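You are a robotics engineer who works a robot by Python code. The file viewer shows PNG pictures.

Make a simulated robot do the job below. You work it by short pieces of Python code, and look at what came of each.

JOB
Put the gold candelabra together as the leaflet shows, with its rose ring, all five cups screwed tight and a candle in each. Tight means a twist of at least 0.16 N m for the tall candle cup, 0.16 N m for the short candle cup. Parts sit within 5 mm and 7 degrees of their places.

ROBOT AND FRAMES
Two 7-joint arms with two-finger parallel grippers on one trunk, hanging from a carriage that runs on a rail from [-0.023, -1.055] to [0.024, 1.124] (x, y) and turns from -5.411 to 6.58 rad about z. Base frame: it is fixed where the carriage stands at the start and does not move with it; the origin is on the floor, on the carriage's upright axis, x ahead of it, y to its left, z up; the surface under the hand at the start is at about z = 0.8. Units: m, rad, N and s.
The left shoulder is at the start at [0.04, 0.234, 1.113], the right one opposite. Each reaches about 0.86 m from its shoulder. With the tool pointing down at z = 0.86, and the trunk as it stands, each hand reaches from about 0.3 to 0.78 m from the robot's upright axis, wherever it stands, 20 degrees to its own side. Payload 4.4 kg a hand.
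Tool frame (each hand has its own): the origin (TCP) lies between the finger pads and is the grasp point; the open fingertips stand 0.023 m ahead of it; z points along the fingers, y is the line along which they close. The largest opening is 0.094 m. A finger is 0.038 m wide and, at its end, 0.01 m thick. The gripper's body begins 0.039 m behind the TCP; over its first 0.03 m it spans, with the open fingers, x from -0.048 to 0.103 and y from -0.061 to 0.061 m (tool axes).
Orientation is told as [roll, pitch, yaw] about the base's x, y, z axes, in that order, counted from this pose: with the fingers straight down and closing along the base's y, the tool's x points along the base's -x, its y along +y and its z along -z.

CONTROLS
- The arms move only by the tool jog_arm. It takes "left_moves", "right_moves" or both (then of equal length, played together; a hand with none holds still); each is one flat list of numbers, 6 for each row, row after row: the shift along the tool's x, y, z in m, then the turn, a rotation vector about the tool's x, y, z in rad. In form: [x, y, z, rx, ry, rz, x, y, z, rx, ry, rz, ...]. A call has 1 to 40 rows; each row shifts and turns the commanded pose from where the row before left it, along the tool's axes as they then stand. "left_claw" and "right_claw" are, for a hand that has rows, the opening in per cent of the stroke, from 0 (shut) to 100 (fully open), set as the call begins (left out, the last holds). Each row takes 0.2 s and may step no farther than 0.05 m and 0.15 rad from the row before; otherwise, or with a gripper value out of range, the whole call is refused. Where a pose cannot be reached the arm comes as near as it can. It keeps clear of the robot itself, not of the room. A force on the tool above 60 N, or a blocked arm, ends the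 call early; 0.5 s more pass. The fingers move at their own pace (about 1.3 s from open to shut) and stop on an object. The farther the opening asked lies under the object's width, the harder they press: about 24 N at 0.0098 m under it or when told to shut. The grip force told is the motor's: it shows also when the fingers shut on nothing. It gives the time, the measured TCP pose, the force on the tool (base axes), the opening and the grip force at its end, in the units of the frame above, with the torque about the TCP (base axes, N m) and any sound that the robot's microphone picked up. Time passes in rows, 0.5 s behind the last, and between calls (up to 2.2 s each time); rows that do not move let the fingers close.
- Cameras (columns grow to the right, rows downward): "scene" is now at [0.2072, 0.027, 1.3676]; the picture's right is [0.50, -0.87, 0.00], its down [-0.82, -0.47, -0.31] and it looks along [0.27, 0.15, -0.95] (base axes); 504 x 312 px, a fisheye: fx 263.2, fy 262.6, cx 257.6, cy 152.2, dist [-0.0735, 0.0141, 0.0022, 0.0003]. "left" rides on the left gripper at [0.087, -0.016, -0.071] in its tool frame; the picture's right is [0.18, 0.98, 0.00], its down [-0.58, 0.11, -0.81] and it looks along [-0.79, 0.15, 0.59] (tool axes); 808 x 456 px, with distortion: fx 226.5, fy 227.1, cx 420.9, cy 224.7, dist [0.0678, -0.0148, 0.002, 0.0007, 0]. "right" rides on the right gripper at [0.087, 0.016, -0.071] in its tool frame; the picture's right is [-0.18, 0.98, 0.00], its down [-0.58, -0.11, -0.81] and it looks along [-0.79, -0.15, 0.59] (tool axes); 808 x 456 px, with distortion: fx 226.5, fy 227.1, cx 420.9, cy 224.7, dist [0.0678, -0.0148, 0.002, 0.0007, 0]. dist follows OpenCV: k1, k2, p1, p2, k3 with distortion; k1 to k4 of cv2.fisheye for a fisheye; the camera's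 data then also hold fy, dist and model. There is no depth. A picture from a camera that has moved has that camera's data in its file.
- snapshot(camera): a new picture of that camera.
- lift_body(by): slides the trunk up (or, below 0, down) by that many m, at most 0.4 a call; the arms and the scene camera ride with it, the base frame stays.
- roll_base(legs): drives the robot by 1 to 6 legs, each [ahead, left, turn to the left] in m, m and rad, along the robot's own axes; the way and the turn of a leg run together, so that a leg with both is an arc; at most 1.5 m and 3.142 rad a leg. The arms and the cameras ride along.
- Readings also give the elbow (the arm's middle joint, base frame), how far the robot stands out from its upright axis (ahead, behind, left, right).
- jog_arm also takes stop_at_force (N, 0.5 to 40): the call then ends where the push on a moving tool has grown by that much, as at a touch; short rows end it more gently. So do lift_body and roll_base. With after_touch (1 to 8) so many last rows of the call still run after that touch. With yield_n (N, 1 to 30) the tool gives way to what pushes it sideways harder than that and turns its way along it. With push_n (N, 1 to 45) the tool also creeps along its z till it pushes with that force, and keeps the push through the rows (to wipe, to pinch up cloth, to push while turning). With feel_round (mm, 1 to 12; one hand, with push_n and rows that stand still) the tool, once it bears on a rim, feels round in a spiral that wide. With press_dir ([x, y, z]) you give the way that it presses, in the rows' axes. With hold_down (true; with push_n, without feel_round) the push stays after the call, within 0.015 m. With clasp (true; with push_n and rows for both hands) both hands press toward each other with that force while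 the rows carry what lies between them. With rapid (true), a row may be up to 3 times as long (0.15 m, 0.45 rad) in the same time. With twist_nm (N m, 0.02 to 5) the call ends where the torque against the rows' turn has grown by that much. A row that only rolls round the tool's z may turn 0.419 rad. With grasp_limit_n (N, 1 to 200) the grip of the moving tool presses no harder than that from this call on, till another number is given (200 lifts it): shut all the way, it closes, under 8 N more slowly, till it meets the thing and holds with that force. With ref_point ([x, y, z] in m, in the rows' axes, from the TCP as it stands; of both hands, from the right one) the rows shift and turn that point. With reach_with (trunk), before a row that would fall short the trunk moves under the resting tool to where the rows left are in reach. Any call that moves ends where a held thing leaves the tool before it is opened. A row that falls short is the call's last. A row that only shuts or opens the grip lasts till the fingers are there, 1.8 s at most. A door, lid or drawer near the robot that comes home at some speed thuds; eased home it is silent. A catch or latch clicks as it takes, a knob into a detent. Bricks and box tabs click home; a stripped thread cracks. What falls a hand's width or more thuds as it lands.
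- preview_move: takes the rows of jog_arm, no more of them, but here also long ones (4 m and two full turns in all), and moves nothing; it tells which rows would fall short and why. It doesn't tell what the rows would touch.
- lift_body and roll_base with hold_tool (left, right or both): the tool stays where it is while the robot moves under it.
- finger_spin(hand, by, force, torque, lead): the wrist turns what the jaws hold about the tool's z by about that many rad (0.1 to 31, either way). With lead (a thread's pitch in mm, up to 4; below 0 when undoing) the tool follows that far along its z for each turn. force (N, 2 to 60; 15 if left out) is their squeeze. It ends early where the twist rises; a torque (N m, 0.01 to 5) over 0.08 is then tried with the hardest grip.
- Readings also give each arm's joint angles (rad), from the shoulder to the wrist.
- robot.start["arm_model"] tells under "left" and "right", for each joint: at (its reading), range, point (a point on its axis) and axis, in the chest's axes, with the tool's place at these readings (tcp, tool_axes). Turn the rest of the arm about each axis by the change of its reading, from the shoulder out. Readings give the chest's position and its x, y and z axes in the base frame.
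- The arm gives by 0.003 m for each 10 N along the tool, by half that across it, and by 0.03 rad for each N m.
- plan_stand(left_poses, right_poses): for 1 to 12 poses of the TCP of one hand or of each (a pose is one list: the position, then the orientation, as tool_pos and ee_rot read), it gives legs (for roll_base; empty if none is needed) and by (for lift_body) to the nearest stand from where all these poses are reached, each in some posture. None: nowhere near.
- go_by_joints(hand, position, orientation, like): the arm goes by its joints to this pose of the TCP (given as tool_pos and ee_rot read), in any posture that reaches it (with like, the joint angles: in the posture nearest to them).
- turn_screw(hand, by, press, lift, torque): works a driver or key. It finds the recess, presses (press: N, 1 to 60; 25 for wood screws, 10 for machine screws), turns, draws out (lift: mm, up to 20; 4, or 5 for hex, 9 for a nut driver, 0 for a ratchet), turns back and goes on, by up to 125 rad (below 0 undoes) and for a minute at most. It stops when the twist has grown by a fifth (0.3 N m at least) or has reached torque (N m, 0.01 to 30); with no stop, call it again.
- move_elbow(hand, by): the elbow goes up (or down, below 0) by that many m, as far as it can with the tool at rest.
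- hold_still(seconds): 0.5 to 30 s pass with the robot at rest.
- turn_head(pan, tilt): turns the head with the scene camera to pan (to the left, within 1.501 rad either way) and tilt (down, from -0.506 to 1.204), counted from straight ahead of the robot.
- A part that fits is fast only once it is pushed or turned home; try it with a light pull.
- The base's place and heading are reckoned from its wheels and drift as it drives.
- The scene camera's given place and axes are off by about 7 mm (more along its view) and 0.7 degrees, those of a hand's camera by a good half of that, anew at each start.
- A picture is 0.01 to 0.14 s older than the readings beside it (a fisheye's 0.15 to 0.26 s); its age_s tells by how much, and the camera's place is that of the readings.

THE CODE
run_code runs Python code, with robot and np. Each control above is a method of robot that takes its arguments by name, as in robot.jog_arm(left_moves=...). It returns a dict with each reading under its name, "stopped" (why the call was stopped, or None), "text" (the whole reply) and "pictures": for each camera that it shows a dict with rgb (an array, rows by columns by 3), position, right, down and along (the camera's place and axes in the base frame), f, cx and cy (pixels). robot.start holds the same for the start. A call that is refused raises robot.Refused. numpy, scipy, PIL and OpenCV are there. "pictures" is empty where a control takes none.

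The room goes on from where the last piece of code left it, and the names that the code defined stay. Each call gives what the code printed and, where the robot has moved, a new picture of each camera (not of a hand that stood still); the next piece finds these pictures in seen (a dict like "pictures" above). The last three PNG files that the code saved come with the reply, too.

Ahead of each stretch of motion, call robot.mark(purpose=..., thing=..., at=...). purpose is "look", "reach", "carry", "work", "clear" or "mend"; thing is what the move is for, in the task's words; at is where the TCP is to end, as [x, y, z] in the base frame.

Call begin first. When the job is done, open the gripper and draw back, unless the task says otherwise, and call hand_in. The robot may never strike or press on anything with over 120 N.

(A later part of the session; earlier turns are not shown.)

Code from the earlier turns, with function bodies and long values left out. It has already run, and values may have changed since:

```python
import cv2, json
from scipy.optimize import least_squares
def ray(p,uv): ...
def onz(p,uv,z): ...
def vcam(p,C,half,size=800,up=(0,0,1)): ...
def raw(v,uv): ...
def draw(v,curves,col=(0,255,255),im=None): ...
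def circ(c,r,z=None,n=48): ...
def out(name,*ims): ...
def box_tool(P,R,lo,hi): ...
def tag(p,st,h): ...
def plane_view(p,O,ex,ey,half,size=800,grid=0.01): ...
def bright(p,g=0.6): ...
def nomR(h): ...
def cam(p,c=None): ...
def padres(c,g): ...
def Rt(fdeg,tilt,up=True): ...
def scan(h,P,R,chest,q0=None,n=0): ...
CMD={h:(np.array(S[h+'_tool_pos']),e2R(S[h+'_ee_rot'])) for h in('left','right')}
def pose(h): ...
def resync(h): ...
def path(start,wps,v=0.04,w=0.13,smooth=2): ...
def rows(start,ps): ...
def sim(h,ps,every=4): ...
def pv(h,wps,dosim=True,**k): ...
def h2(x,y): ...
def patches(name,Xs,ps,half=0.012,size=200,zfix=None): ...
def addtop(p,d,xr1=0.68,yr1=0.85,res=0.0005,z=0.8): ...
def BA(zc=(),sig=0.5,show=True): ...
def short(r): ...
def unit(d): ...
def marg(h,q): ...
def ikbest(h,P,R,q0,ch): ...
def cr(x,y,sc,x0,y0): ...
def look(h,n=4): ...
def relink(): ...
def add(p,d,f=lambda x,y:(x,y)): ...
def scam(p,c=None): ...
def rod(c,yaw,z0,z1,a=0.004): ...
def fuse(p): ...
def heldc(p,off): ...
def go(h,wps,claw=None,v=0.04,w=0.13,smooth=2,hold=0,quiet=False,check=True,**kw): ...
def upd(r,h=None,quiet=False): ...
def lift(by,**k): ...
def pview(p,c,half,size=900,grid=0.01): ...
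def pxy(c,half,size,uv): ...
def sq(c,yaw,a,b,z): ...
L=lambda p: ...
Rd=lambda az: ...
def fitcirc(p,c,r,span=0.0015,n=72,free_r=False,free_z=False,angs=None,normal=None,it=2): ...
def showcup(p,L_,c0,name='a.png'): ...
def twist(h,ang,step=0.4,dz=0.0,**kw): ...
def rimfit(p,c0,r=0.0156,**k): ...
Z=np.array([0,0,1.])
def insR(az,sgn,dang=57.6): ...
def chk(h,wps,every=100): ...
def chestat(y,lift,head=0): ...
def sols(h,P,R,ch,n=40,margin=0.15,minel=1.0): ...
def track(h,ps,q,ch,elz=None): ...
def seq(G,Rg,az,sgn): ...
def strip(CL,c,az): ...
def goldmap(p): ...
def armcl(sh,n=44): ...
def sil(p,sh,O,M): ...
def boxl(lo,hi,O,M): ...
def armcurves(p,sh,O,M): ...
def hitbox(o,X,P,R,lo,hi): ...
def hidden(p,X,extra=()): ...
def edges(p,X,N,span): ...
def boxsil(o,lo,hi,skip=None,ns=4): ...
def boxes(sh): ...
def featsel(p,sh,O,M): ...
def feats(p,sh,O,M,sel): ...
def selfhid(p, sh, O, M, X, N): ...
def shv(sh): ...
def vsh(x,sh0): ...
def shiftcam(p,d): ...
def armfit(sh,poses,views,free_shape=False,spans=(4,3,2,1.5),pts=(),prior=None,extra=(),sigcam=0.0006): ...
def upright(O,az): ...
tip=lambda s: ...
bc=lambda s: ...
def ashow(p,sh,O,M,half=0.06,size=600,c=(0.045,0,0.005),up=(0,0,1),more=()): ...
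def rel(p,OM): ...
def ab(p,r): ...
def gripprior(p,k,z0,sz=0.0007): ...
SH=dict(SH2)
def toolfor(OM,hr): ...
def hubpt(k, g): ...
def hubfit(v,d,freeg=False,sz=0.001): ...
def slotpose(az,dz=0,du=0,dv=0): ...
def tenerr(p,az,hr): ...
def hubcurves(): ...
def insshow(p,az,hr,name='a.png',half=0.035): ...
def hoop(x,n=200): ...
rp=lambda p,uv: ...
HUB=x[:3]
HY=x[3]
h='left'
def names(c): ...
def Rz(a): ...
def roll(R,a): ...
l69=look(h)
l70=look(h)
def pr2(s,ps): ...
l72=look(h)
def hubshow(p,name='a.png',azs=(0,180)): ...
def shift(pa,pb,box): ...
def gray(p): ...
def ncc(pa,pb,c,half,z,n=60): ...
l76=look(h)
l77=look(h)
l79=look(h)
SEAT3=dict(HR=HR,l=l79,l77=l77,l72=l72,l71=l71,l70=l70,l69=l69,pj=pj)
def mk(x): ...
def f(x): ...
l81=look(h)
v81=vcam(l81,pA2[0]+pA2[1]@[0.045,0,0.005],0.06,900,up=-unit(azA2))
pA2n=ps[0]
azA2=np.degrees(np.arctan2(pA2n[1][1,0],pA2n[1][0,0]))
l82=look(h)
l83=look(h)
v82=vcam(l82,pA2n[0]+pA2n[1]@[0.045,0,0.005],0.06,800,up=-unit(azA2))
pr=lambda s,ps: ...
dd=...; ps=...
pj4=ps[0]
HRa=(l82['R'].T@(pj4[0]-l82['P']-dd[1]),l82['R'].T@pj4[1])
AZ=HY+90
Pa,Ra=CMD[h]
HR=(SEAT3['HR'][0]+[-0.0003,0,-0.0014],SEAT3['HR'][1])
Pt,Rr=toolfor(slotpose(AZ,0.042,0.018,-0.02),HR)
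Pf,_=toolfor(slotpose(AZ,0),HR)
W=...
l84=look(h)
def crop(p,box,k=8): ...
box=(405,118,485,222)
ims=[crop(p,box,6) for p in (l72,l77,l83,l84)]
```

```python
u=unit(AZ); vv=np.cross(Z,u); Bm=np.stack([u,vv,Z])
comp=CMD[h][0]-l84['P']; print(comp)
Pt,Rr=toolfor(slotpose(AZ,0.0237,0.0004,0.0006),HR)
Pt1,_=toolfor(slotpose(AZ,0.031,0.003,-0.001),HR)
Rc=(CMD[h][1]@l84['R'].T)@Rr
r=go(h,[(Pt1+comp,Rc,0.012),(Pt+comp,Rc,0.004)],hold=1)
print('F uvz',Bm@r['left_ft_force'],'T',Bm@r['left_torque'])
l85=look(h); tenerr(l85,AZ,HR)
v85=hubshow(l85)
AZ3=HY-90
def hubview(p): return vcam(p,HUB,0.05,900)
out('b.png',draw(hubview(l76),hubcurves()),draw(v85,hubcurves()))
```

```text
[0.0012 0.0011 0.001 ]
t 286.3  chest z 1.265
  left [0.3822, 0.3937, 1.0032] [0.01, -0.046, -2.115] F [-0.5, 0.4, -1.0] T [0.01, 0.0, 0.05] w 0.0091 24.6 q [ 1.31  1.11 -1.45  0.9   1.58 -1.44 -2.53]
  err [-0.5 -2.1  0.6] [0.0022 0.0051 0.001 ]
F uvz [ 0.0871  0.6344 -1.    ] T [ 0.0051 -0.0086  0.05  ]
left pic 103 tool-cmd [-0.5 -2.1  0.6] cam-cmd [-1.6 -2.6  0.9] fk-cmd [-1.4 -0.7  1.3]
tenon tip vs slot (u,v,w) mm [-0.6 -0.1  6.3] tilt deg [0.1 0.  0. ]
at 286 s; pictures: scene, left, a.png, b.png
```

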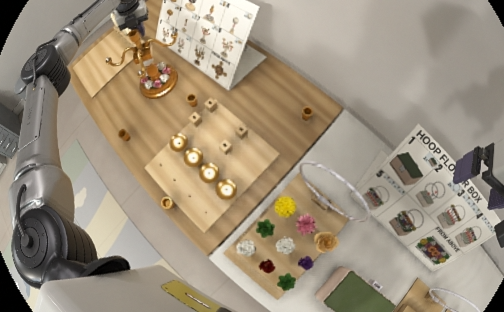

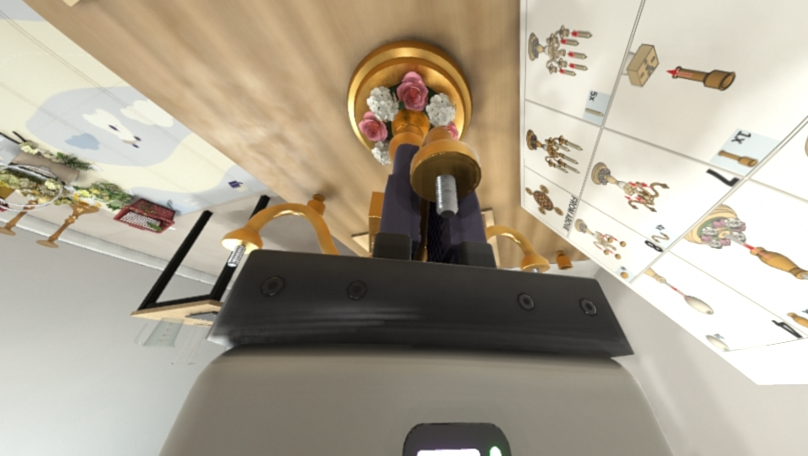

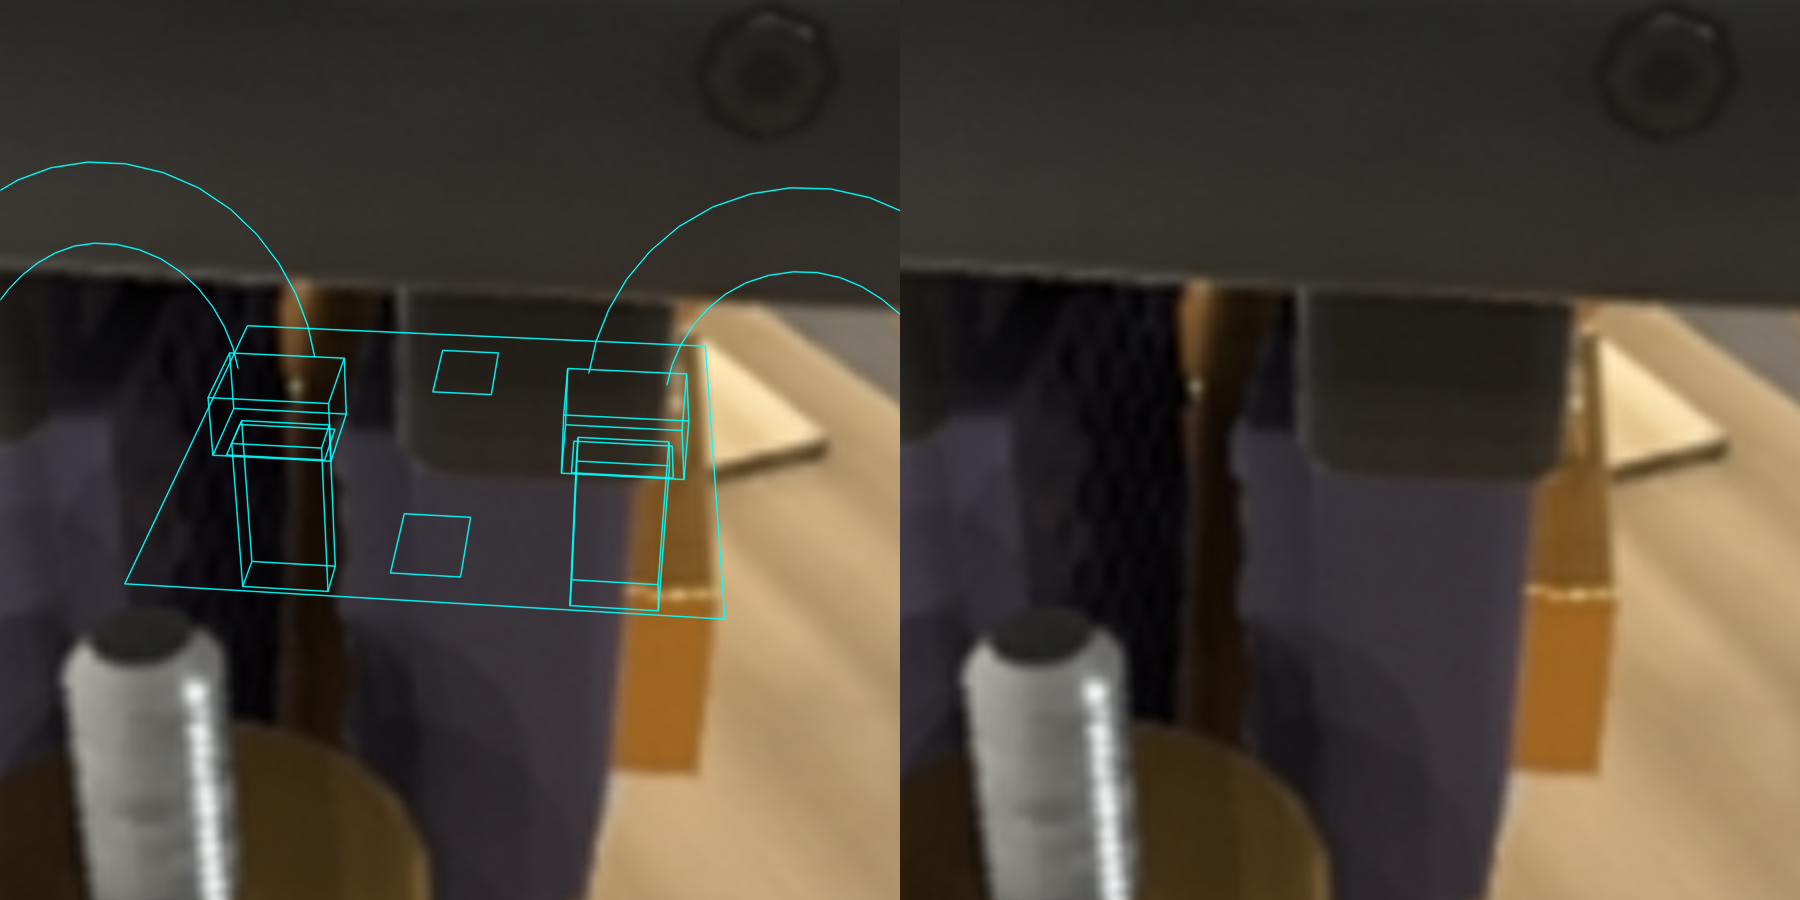

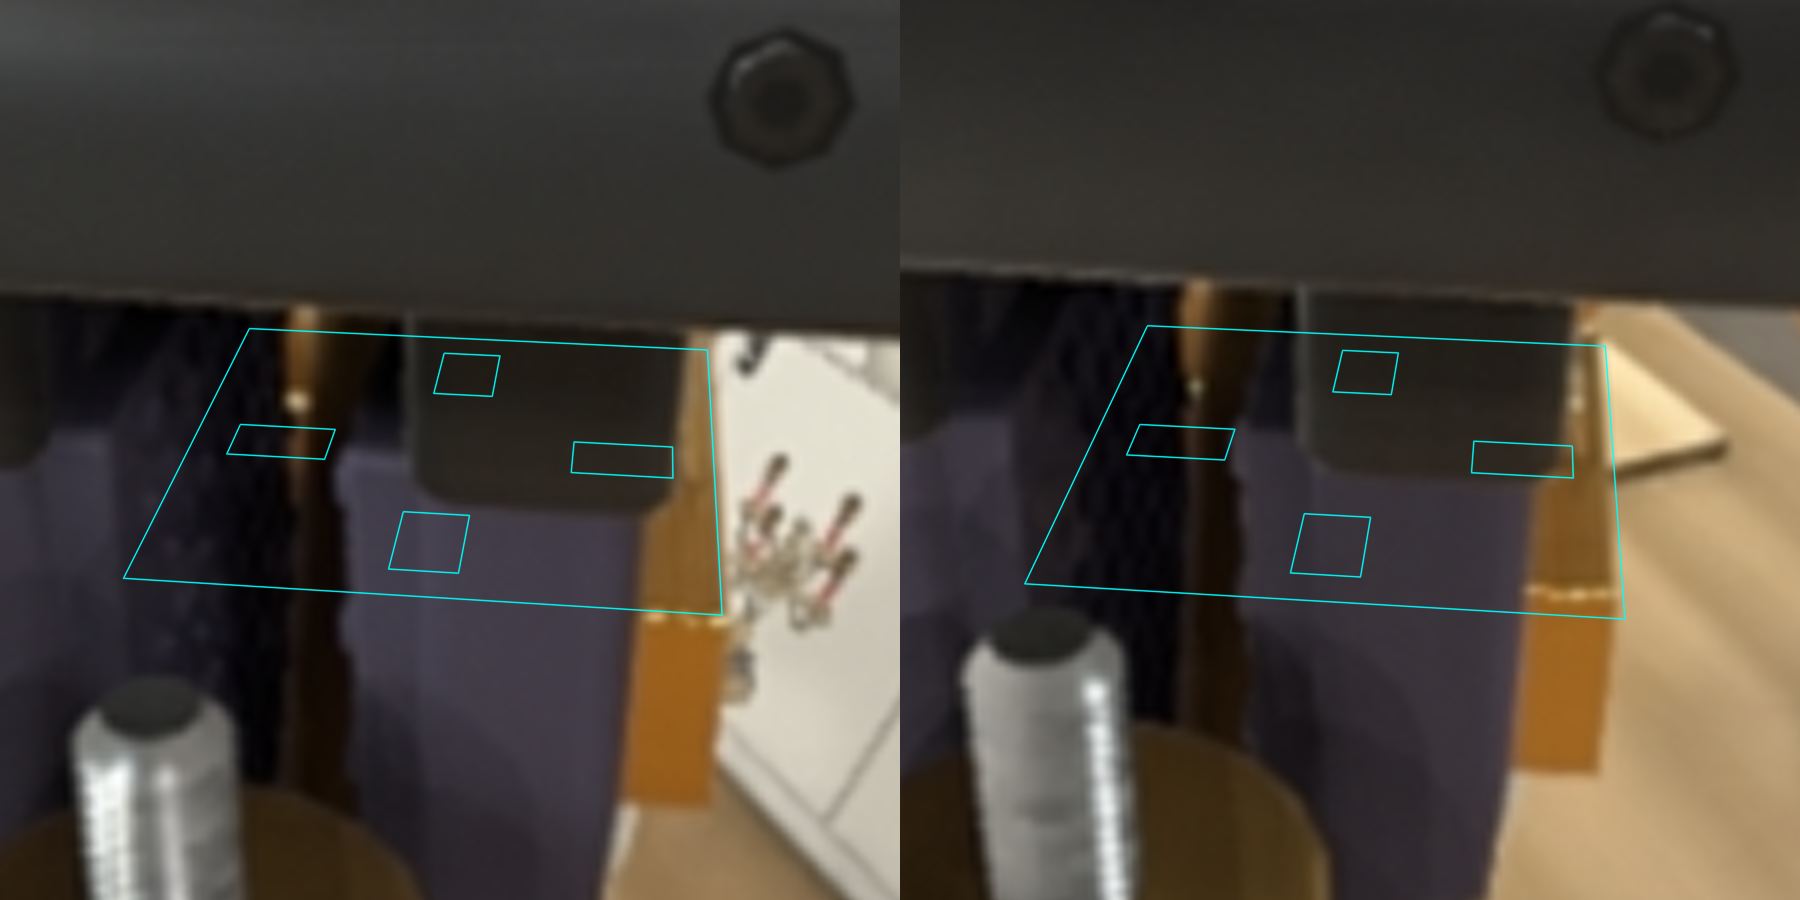

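```python
Pa,Ra=CMD[h]
P1=Pa+0.0009*vv+[0,0,-0.002]
r=go(h,[(P1,Ra,0.002),(P1+[0,0,-0.0225],Ra,0.0022)],smooth=0,stop_at_force=4)
print('F uvz',Bm@r['left_ft_force'],'T',Bm@r['left_torque'])
l86=look(h); tenerr(l86,AZ,HR); v86=hubshow(l86); print(shift(l85,l86,(432,165,462,218)))
```

```text
t 288.9 STOP stopped in row 11 (left hand): the force on the tool changed by as much as was asked; the commanded pose now l chest z 1.265
  left [0.3812, 0.3923, 0.9838] [0.012, -0.045, -2.119] F [0.8, 0.2, -1.9] T [0.03, -0.01, 0.07] w 0.0091 23.8 q [ 1.27  1.1  -1.44  0.89  1.59 -1.4  -2.55]
  err [-0.7 -4.   0. ] [ 0.002   0.0028 -0.0029]
F uvz [ 0.5819 -0.5843 -1.9   ] T [ 0.0068 -0.0309  0.07  ]
left pic 104 tool-cmd [-0.7 -4.   0. ] cam-cmd [-0.2 -3.7 -2.7] fk-cmd [-1.2 -2.2 -0.4]
tenon tip vs slot (u,v,w) mm [ -1.5  -0.3 -14.6] tilt deg [ 0.1  0.  -0.2]
[-0.12 -0.01  1.  ]
at 289 s; pictures: scene, left, a.png
```

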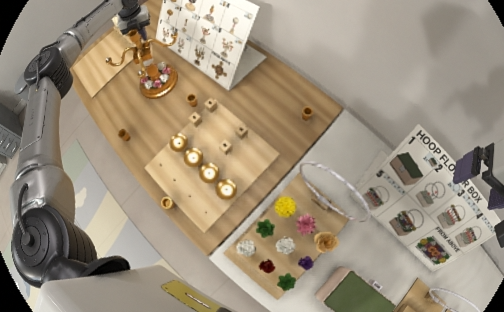

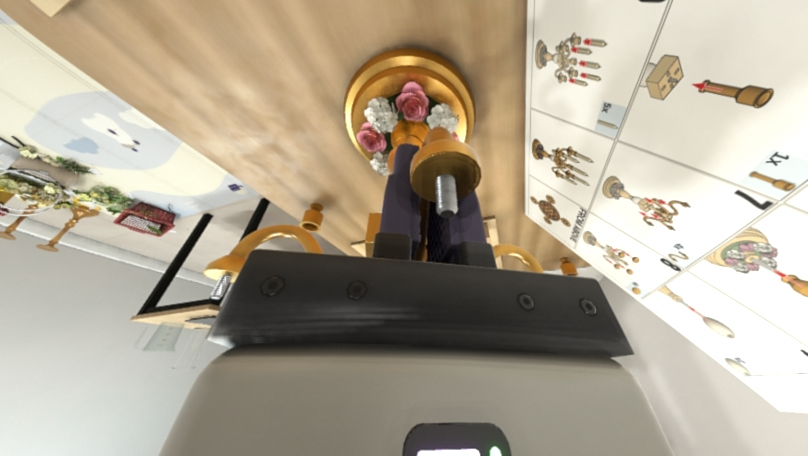

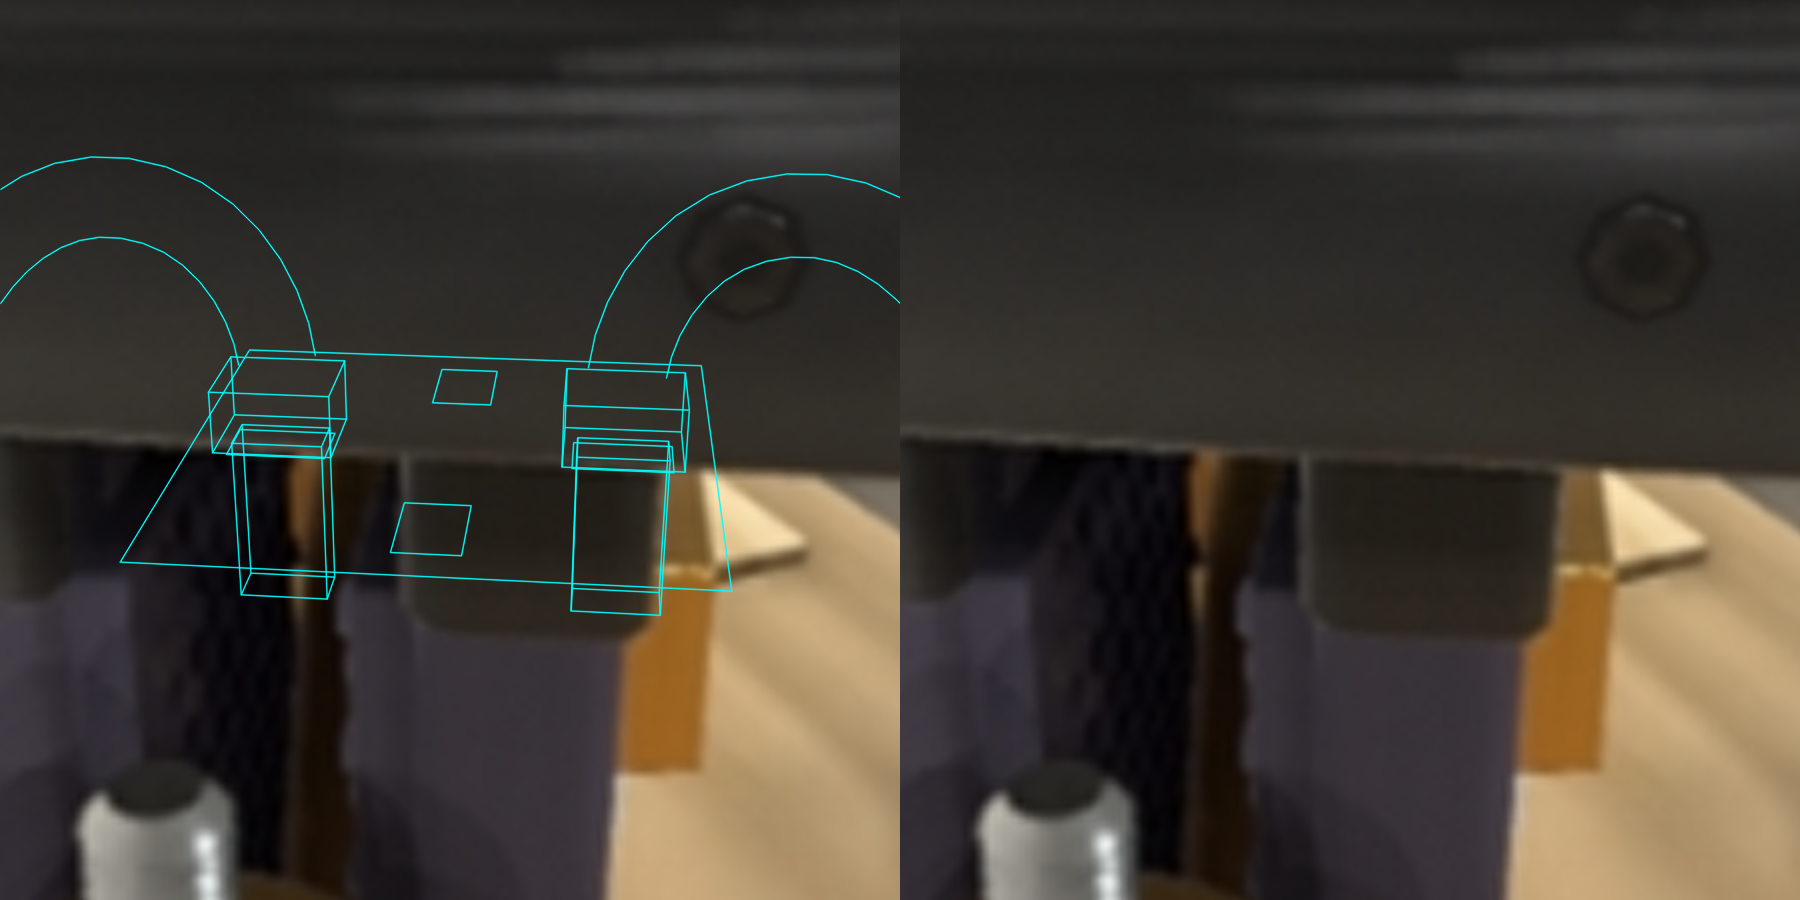

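```python
Pa,Ra=CMD[h]
robot.mark(purpose='work',thing='candelabra arm',at=list(map(float,Pa+[0,0,-0.0055])))
r=go(h,[(Pa+[0,0,-0.0055],Ra,0.0014)],smooth=0,hold=2)
print('F uvz',Bm@r['left_ft_force'],'T',Bm@r['left_torque'])
l87=look(h); tenerr(l87,AZ,HR); print(shift(l85,l87,(432,165,462,218)))
out('a.png',bright(l87['rgb']) if False else l87['rgb'],l79['rgb'])
```

```text
t 290.2  chest z 1.265
  left [0.3818, 0.3938, 0.98] [0.009, -0.059, -2.123] F [-5.0, -5.2, 5.4] T [-0.24, 0.15, -0.07] w 0.0091 24.3 q [ 1.26  1.08 -1.44  0.86  1.59 -1.41 -2.57]
  err [-0.1 -2.5  1.7] [-0.0084  0.0127 -0.0071]
F uvz [-7.028   1.6269  5.4   ] T [ 0.0057  0.283  -0.07  ]
left pic 105 tool-cmd [-0.1 -2.5  1.7] cam-cmd [-0.5 -3.5  2.1] fk-cmd [-1.1 -2.   2.3]
tenon tip vs slot (u,v,w) mm [ -1.    0.3 -16.1] tilt deg [ 0.2  0.8 -0.5]
[-0.02 -0.01  1.  ]
at 290 s; pictures: scene, left, a.png
```

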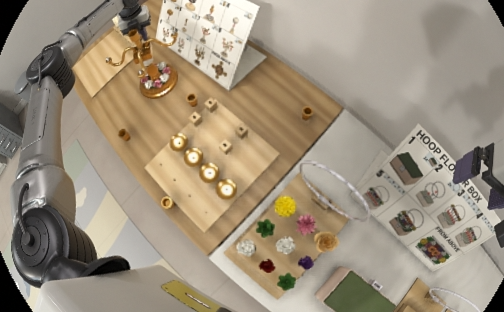

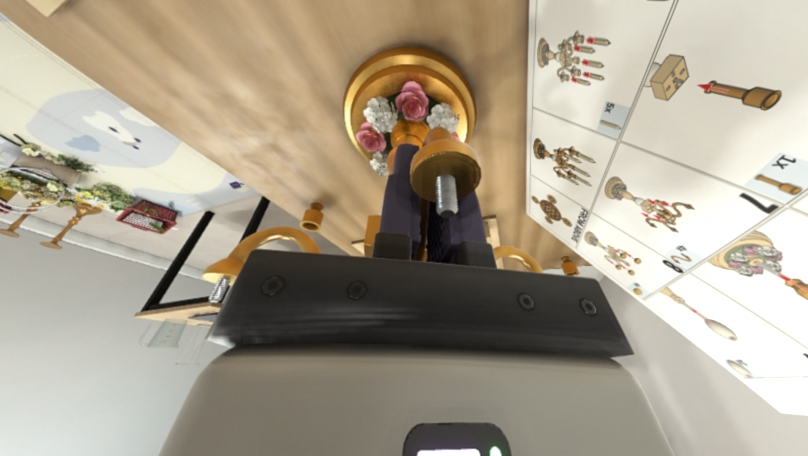

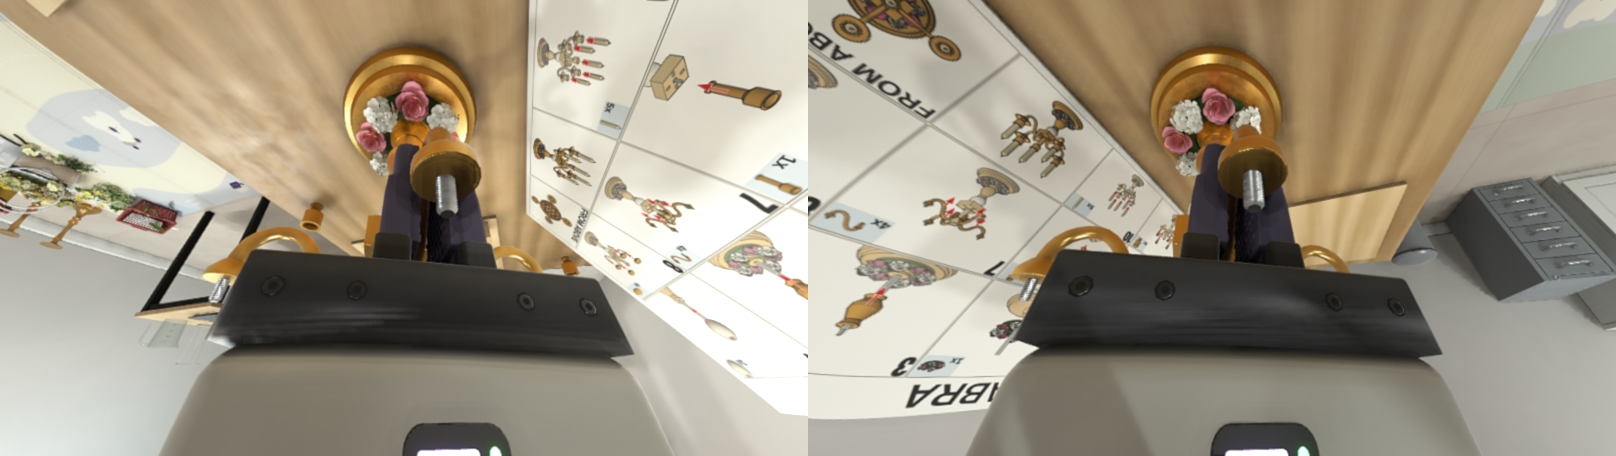

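```python
SEAT4=dict(HR=HR,l=l87)
c0=np.array([0.238,0.070,0.82])
vs=[vcam(p,c0,0.04,800) for p in (l69,l70)]
out('a.png',*[draw(v,[circ(c0,0.029,0.82)]) for v in vs])
sc=scam(look('scene'))
out('b.png',pview(sc,[0.238,-0.03,0.82],0.16,900,grid=0.02))
```

```text
at 290 s; pictures: a.png, b.png
```

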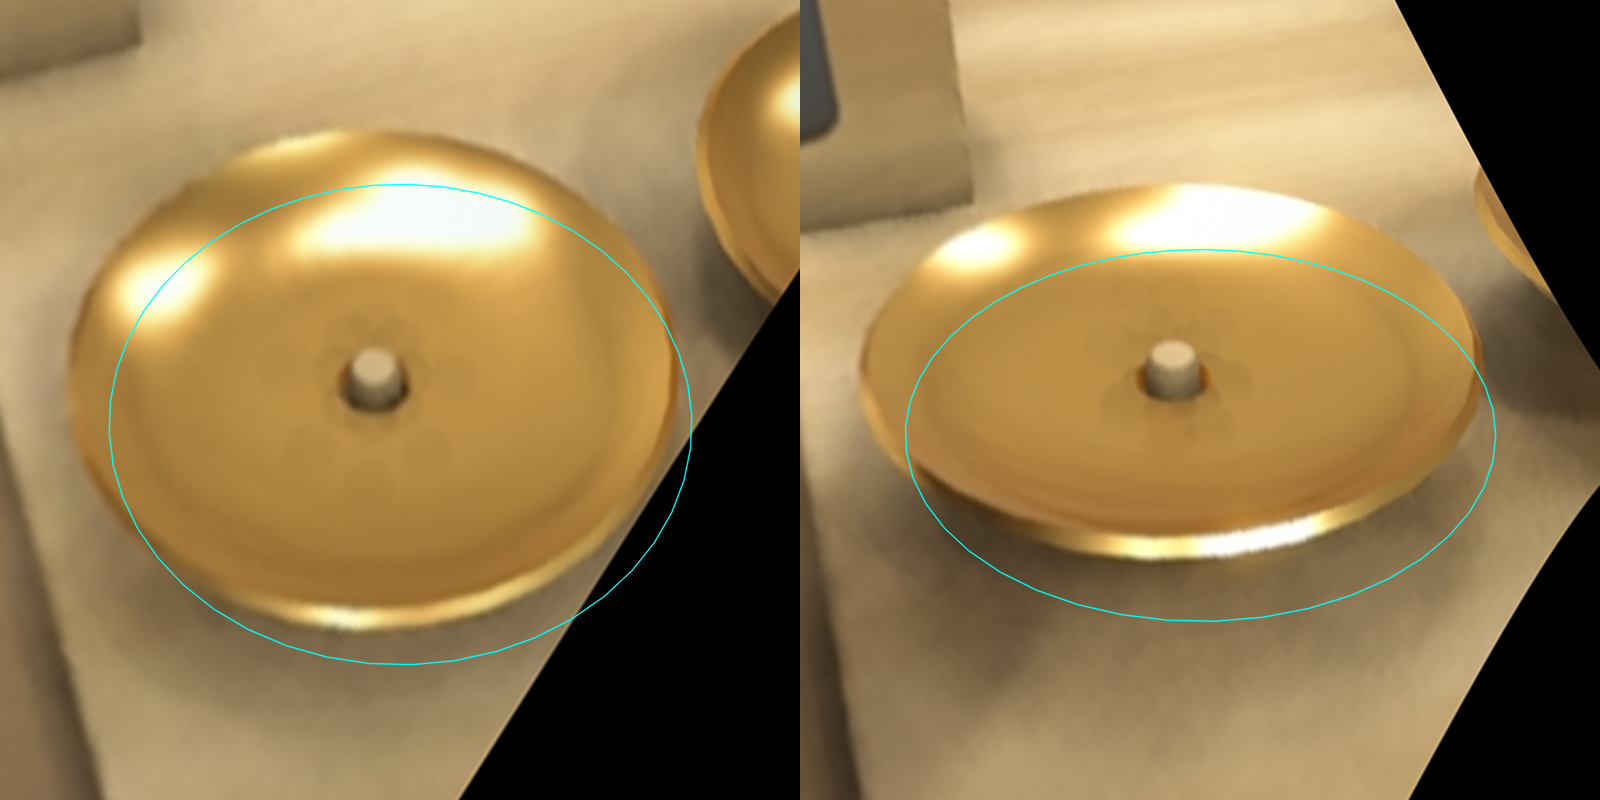

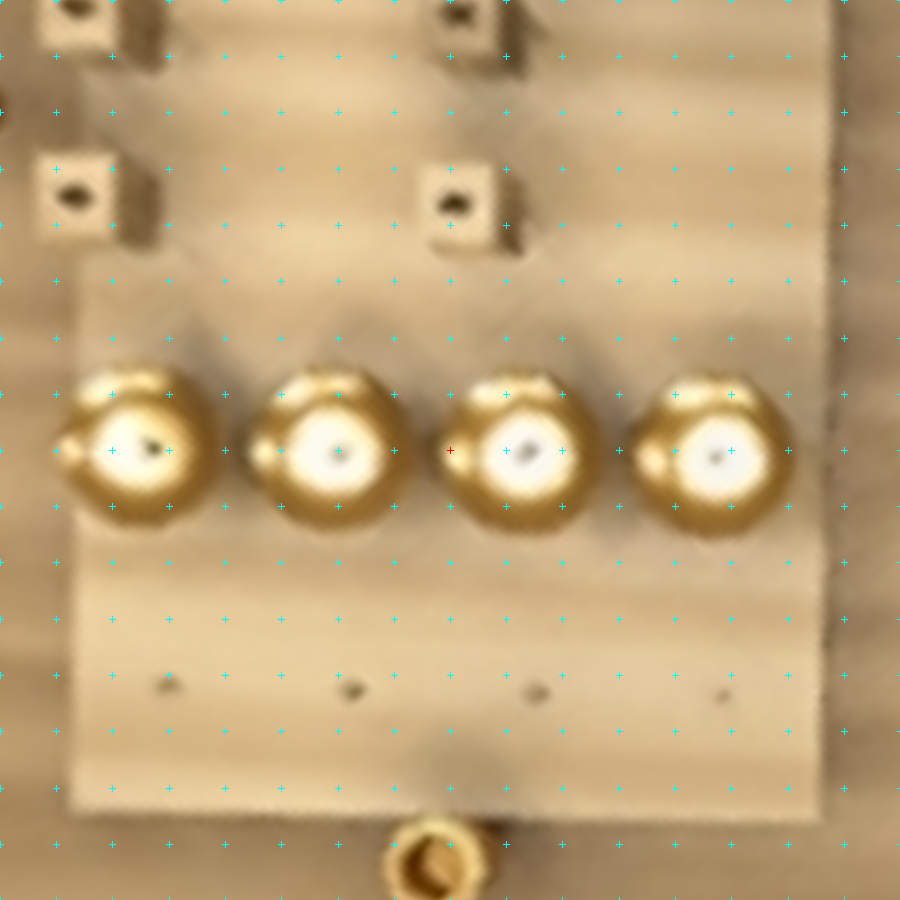

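```python
def tri2(obs):
    A=np.zeros((3,3)); b=np.zeros(3)
    for v,uv in obs:
        d=ray(v,np.array([uv],float))[0]; d=d/np.linalg.norm(d); Pm=np.eye(3)-np.outer(d,d); A+=Pm; b+=Pm@v['position']
    return np.linalg.solve(A,b)
print('hole',tri2([(vs[0],(375,384)),(vs[1],(373,380))]),'pin top',tri2([(vs[0],(373,366)),(vs[1],(372,354))]))
rp=[[(370,129),(220,168),(120,250),(72,365),(130,510),(360,608),(560,545),(668,370),(600,222),(500,155)],
    [(390,184),(200,218),(100,290),(65,360),(150,487),(380,539),(580,487),(676,355),(600,245)]]
def f(x):
    return np.concatenate([(np.linalg.norm(onz(v,np.array(q,float),x[2])[:,:2]-x[:2],axis=1)-x[3])*1000 for v,q in zip(vs,rp)])
s=least_squares(f,[0.238,0.07,0.83,0.028],x_scale=.001); print(s.x,np.round(s.fun,1))
PANC=s.x[:3]; PANR=s.x[3]
out('a.png',*[draw(v,[circ(PANC,PANR,PANC[2])]) for v in vs])
out('b.png',pview(sc,[0.238,-0.03,PANC[2]],0.16,900,grid=0.02))
```

```text
hole [0.2393 0.0723 0.8223] pin top [0.2391 0.0724 0.8256]
[0.2391 0.0725 0.8287 0.0283] [ 0.4 -0.3 -0.4  0.2 -0.2 -0.2 -0.7  0.  -0.4 -0.1  0.4  0.  -0.3  0.3  0.3  0.3  0.2  0.4  0. ]
at 290 s; pictures: a.png, b.png
```

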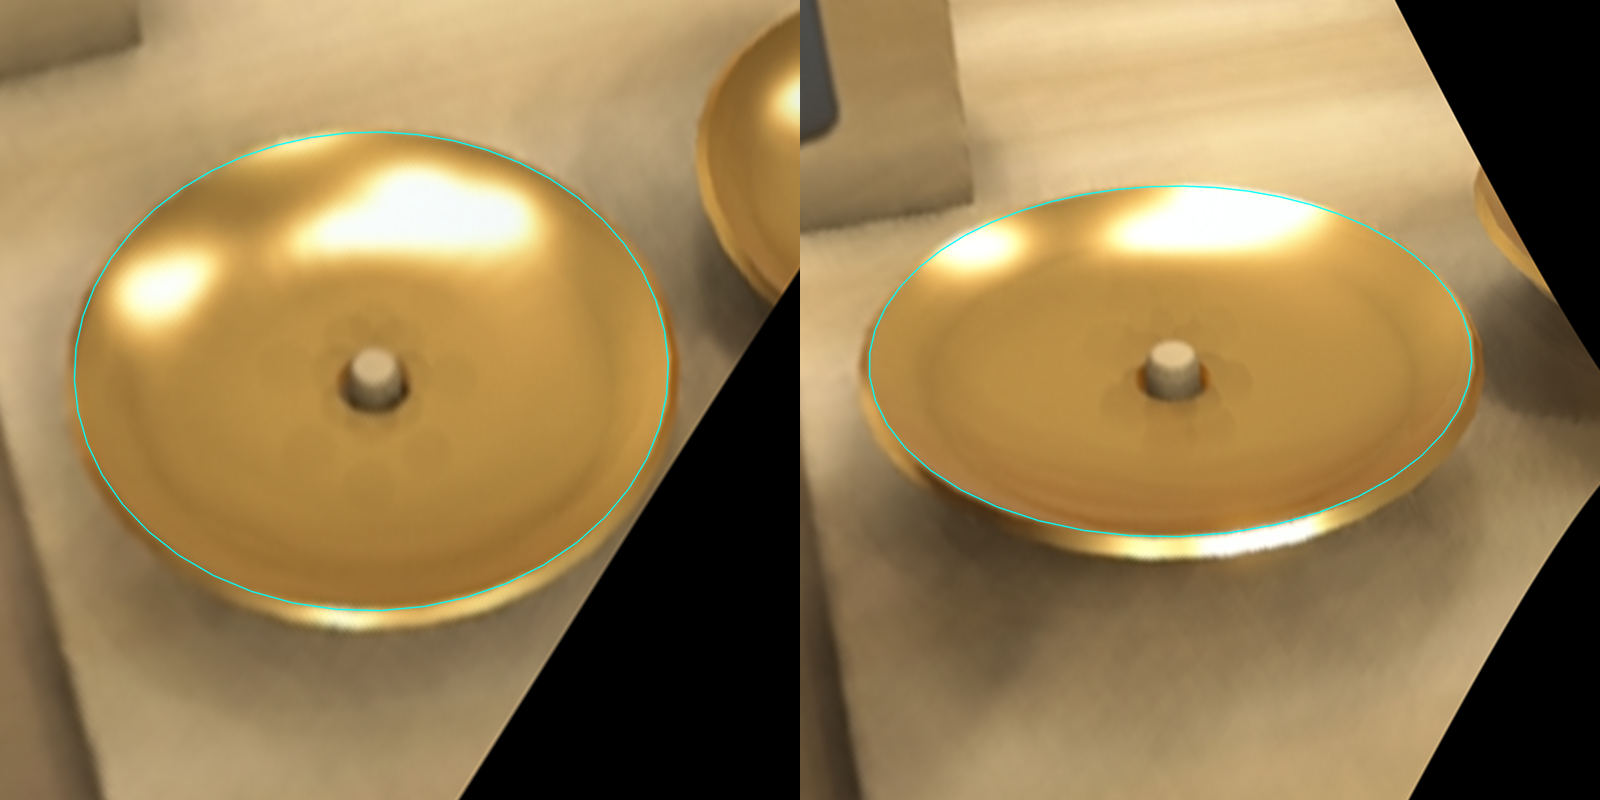

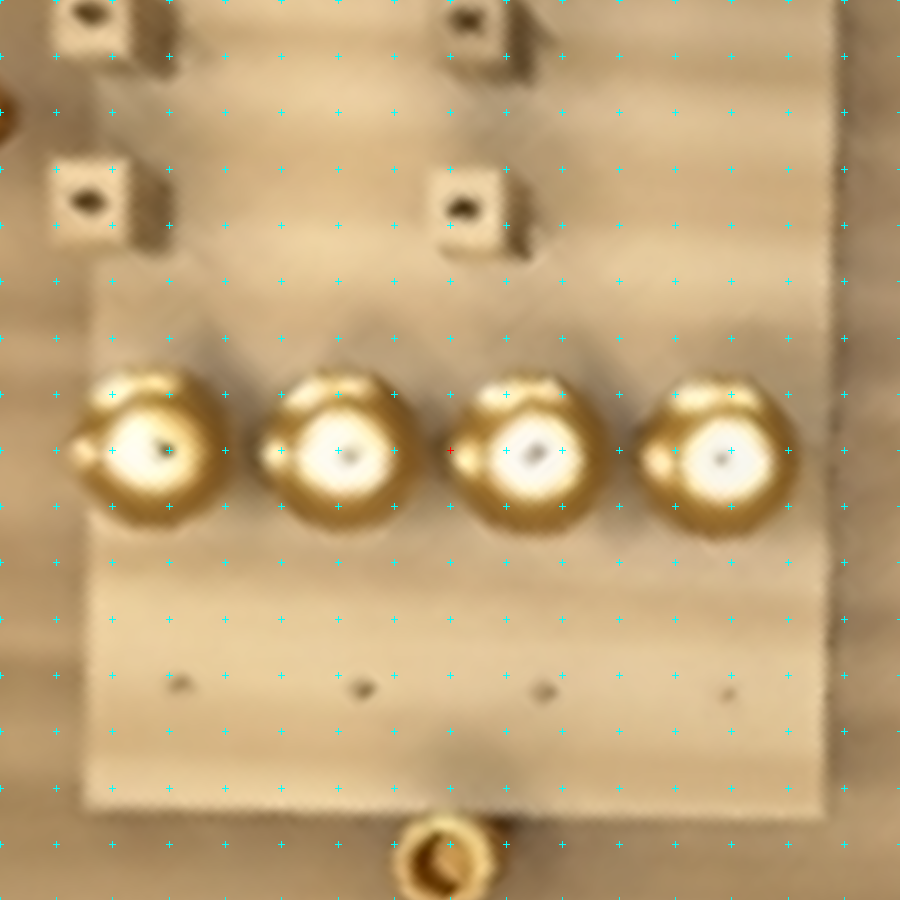

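```python
Pa,Ra=CMD[h]
robot.mark(purpose='clear',thing='candelabra arm',at=list(map(float,Pa+[0,0,0.065])))
go(h,[(Pa+[0,0,0.0025],Ra,0.0009),(Pa+[0,0,0.064],Ra,0.02)],claw=36,smooth=0)
l88=look(h)
PANS=[np.array([0.2392-0.0009*i,0.0724-0.0674*i,0.8287]) for i in range(4)]
Gp=PANS[0]+[0,0,0.011]
W=[(np.array([0.372,0.375,1.095]),Rd(63),0.025),(np.array([0.30,0.24,1.09]),Rd(78),0.04),(np.array([0.25,0.11,1.0]),Rd(88),0.04),(Gp+[0.001,0.002,0.04],Rd(89.2),0.03)]
chk(h,W+[(Gp,Rd(89.2)),(PANS[3]+[0,0,0.06],Rd(89.2)),(PANS[3]+[0,0,0.011],Rd(89.2))],3)
v88=vcam(l88,HUB+0.04*u,0.1,1000); cs=hubcurves()
HUB=np.array([0.3419,0.3275,0.975])
for a in (0,180,90): cs=cs+armcurves(v88,SH,*slotpose(HY+a,0.0015))
out('b.png',draw(v88,cs))
```

```text
t 293.4  chest z 1.265
  left [0.3824, 0.3948, 1.0418] [0.01, -0.044, -2.116] F [-0.1, 0.8, 0.2] T [0.0, -0.04, -0.03] w 0.0343 0.1 q [ 1.36  1.13 -1.4   0.94  1.55 -1.52 -2.52]
  err [ 0.5 -1.5 -0.5] [0.0039 0.004  0.    ]
left pic 107 tool-cmd [ 0.5 -1.5 -0.5] cam-cmd [-0.  -2.5  0.4] fk-cmd [ 1.4 -1.   0.3]
0 [0.3808 0.3939 1.0483] [ 1.36  1.14 -1.4   0.96  1.55 -1.53 -2.5 ] 0.0001 elbow [0.09 0.25 1.23]
3 [0.3588 0.3502 1.0933] [ 1.42  1.28 -1.39  1.31  1.52 -1.59 -2.18] 0.0 elbow [0.04 0.26 1.25]
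6 [0.3043 0.2464 1.0864] [ 1.37  1.46 -1.4   1.82  1.54 -1.55 -1.64] 0.0 elbow [-0.02  0.27  1.26]
9 [0.2659 0.1514 1.0287] [ 1.27  1.49 -1.49  2.15  1.43 -1.4  -1.2 ] 0.0 elbow [-0.04  0.26  1.25]
12 [0.2461 0.0959 0.9522] [ 1.13  1.41 -1.6   2.23  1.22 -1.25 -0.92] 0.0 elbow [-0.01  0.26  1.23]
15 [0.2399 0.0718 0.8634] [ 0.99  1.28 -1.7   2.13  1.02 -1.11 -0.79] 0.0 elbow [0.02 0.26 1.19]
18 [ 0.2379 -0.0226  0.8627] [ 0.95  1.09 -1.71  2.25  0.89 -1.25 -0.5 ] 0.0 elbow [0.08 0.23 1.15]
21 [ 0.2366 -0.1236  0.8717] [ 0.93  0.83 -1.7   2.31  0.83 -1.44 -0.23] 0.0 elbow [0.15 0.18 1.1 ]
23 [ 0.2365 -0.1298  0.8397] [ 0.88  0.79 -1.73  2.24  0.78 -1.4  -0.24] 0.0 elbow [0.15 0.17 1.08]
every row is in reach
at 293 s; pictures: scene, left, b.png
```

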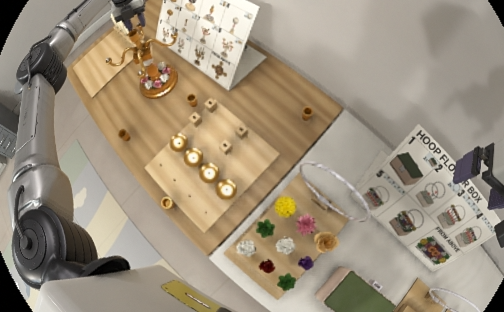

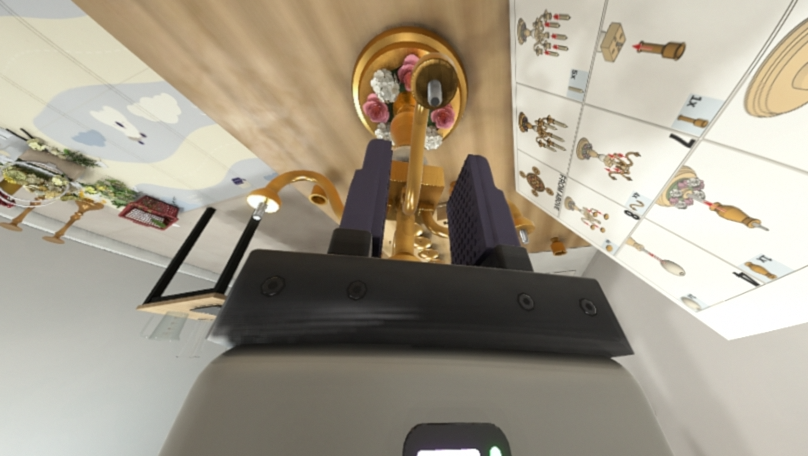

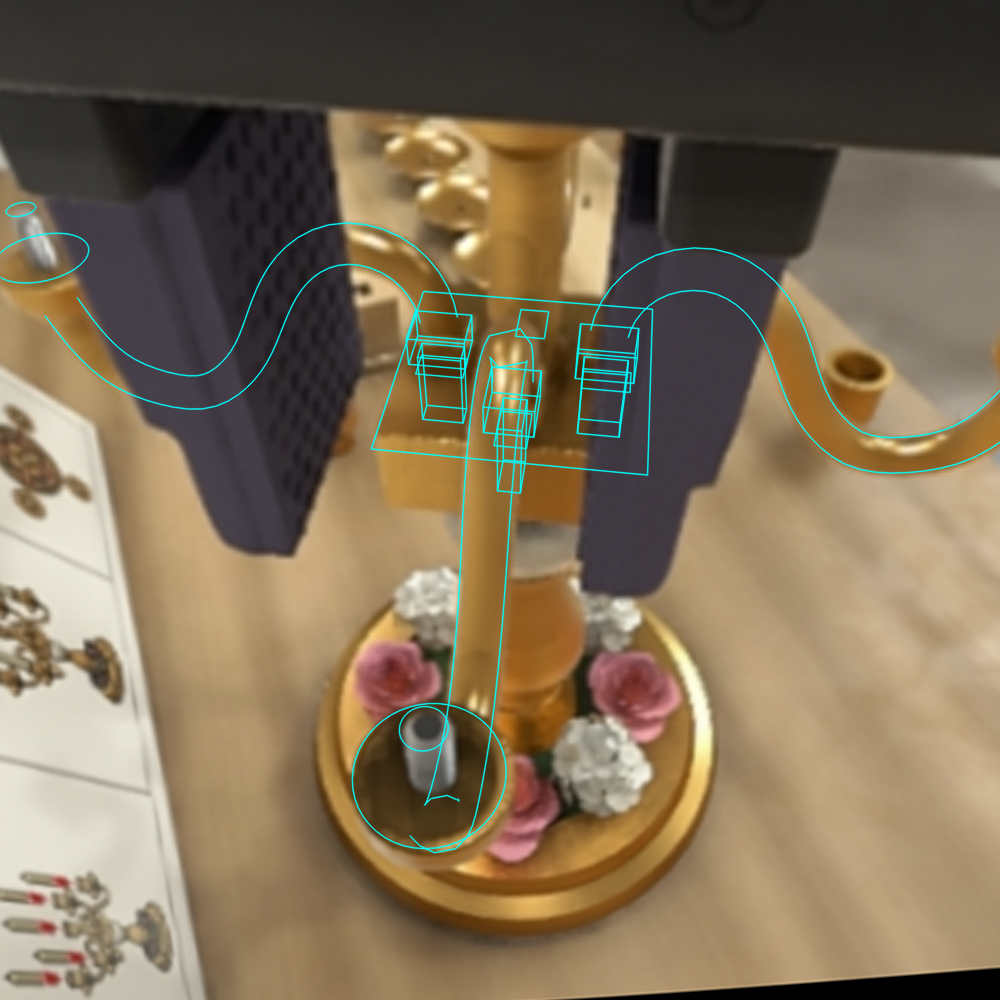

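```python
W=[(np.array([0.376,0.383,1.098]),Rd(63),0.025),(np.array([0.30,0.24,1.095]),Rd(78),0.04),(np.array([0.25,0.11,1.0]),Rd(88),0.04),(Gp+[0.001,0.002,0.035],Rd(89.2),0.03)]
robot.mark(purpose='reach',thing='drip pan',at=list(map(float,Gp)))
go(h,W,claw=78,hold=1)
l89=look(h)
def panshow(p,c,name='a.png',more=()):
    v=vcam(p,c,0.04,800); out(name,draw(v,[circ(c,PANR,c[2]),circ(c,0.0033,c[2]-0.0064)]+list(more)),v); return v
def panfit(p,c0,**k):
    c,rr,e=fitcirc(p,c0,PANR,span=0.002,it=3,**k); print('pan',c,round(rr,4),round(e,3),'in tool',np.round(1000*p['R'].T@(c-p['P']),1)); return c
v89=panshow(l89,PANS[0])
```

```text
t 297.2  chest z 1.2647
  left [0.2359, 0.0715, 0.8754] [-0.005, 0.001, -1.59] F [0.2, 0.2, -0.3] T [-0.02, -0.02, 0.05] w 0.0733 0.1 q [ 0.99  1.3  -1.68  2.16  1.04 -1.13 -0.8 ]
  err [-4.3 -2.9  0.7] [ 0.0011  0.005  -0.0052]
left pic 108 tool-cmd [-4.3 -2.9  0.7] cam-cmd [-3.3 -3.6  0.8] fk-cmd [-2.5 -3.8  0.5]
at 297 s; pictures: scene, left, a.png
```

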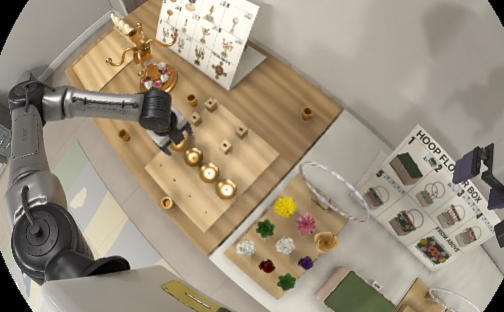

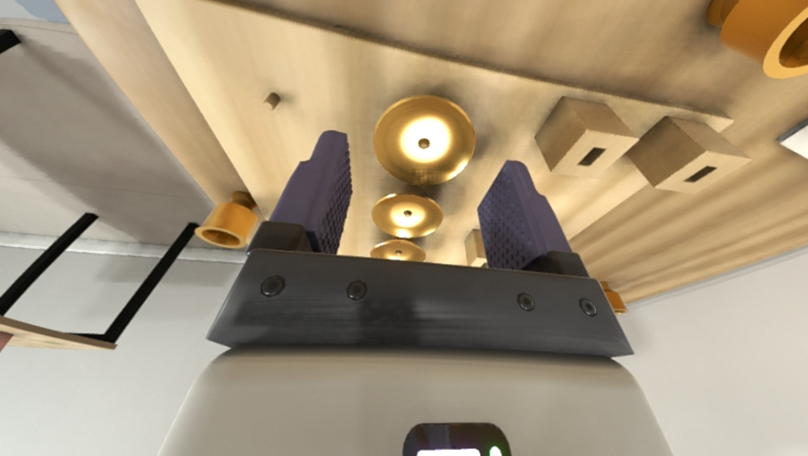

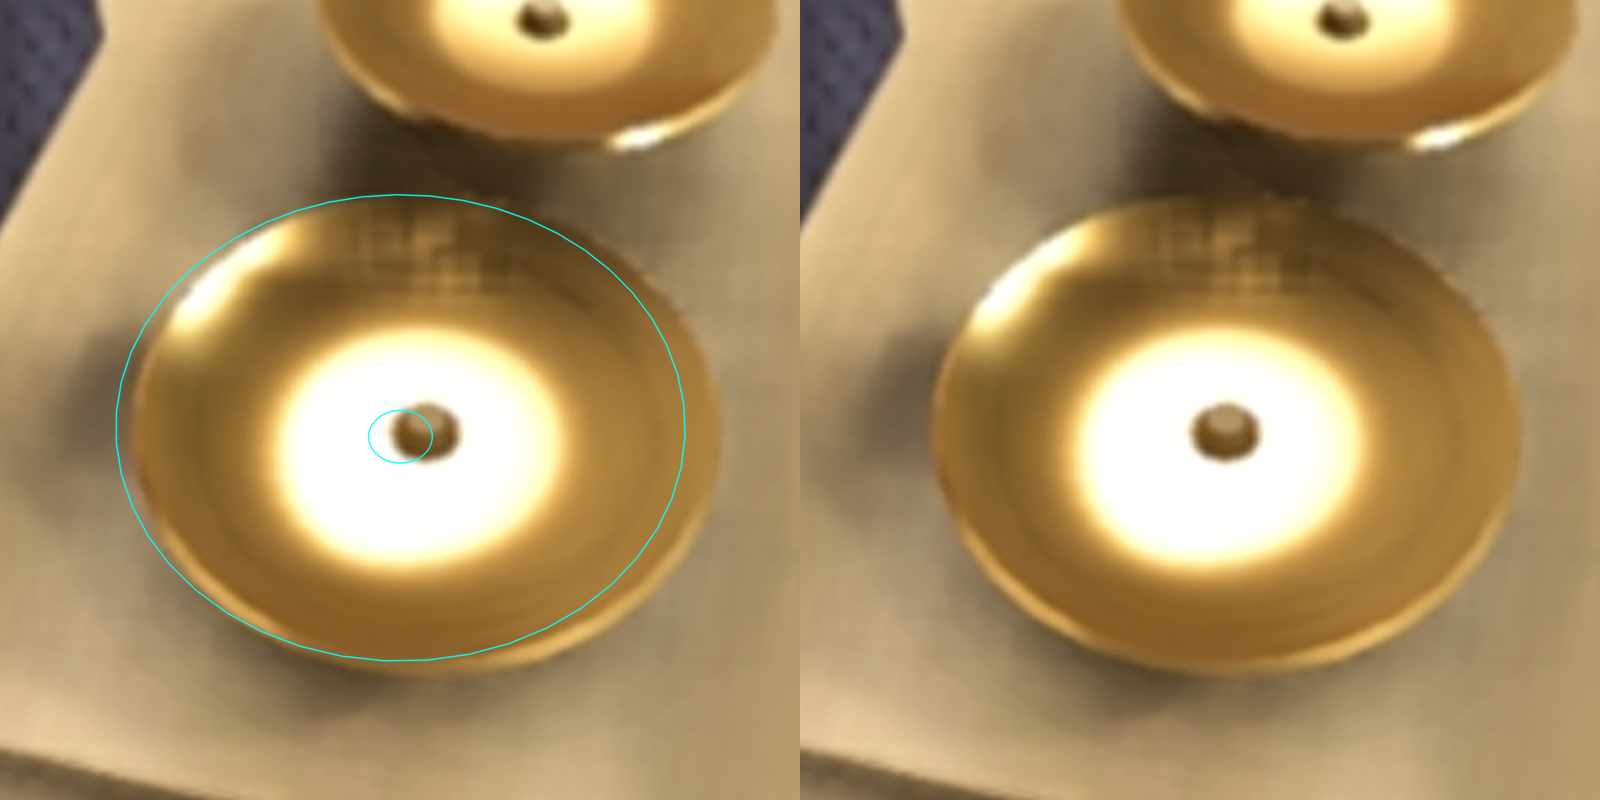

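```python
pc=onz(v89,np.array([[426,432.]]),0.8223)[0]; print(pc); pc[2]=0.8287
comp=CMD[h][0]-l89['P']; print(comp)
Gp=pc+[0,0,0.011]
go(h,[(Gp+comp,Rd(89.2))],v=0.014,claw=70,hold=1)
l90=look(h); print(np.round(1000*l90['R'].T@(pc-l90['P']),1))
v90=panshow(l90,pc)
```

```text
[0.2367 0.0713 0.8223]
[ 0.0038  0.0032 -0.0007]
t 298.6  chest z 1.2637
  left [0.2377, 0.073, 0.8392] [-0.005, -0.001, -1.59] F [0.5, -0.1, 1.0] T [-0.03, 0.0, -0.01] w 0.0659 0.1 q [ 0.98  1.25 -1.75  2.09  0.99 -1.06 -0.79]
  err [-2.8 -1.6  0.2] [-0.0009  0.005  -0.0052]
left pic 109 tool-cmd [-2.8 -1.6  0.2] cam-cmd [-2.5 -2.2  0.9] fk-cmd [-1.3 -2.4  1.4]
[-1.4 -1.1 10.8]
at 299 s; pictures: scene, left, a.png
```

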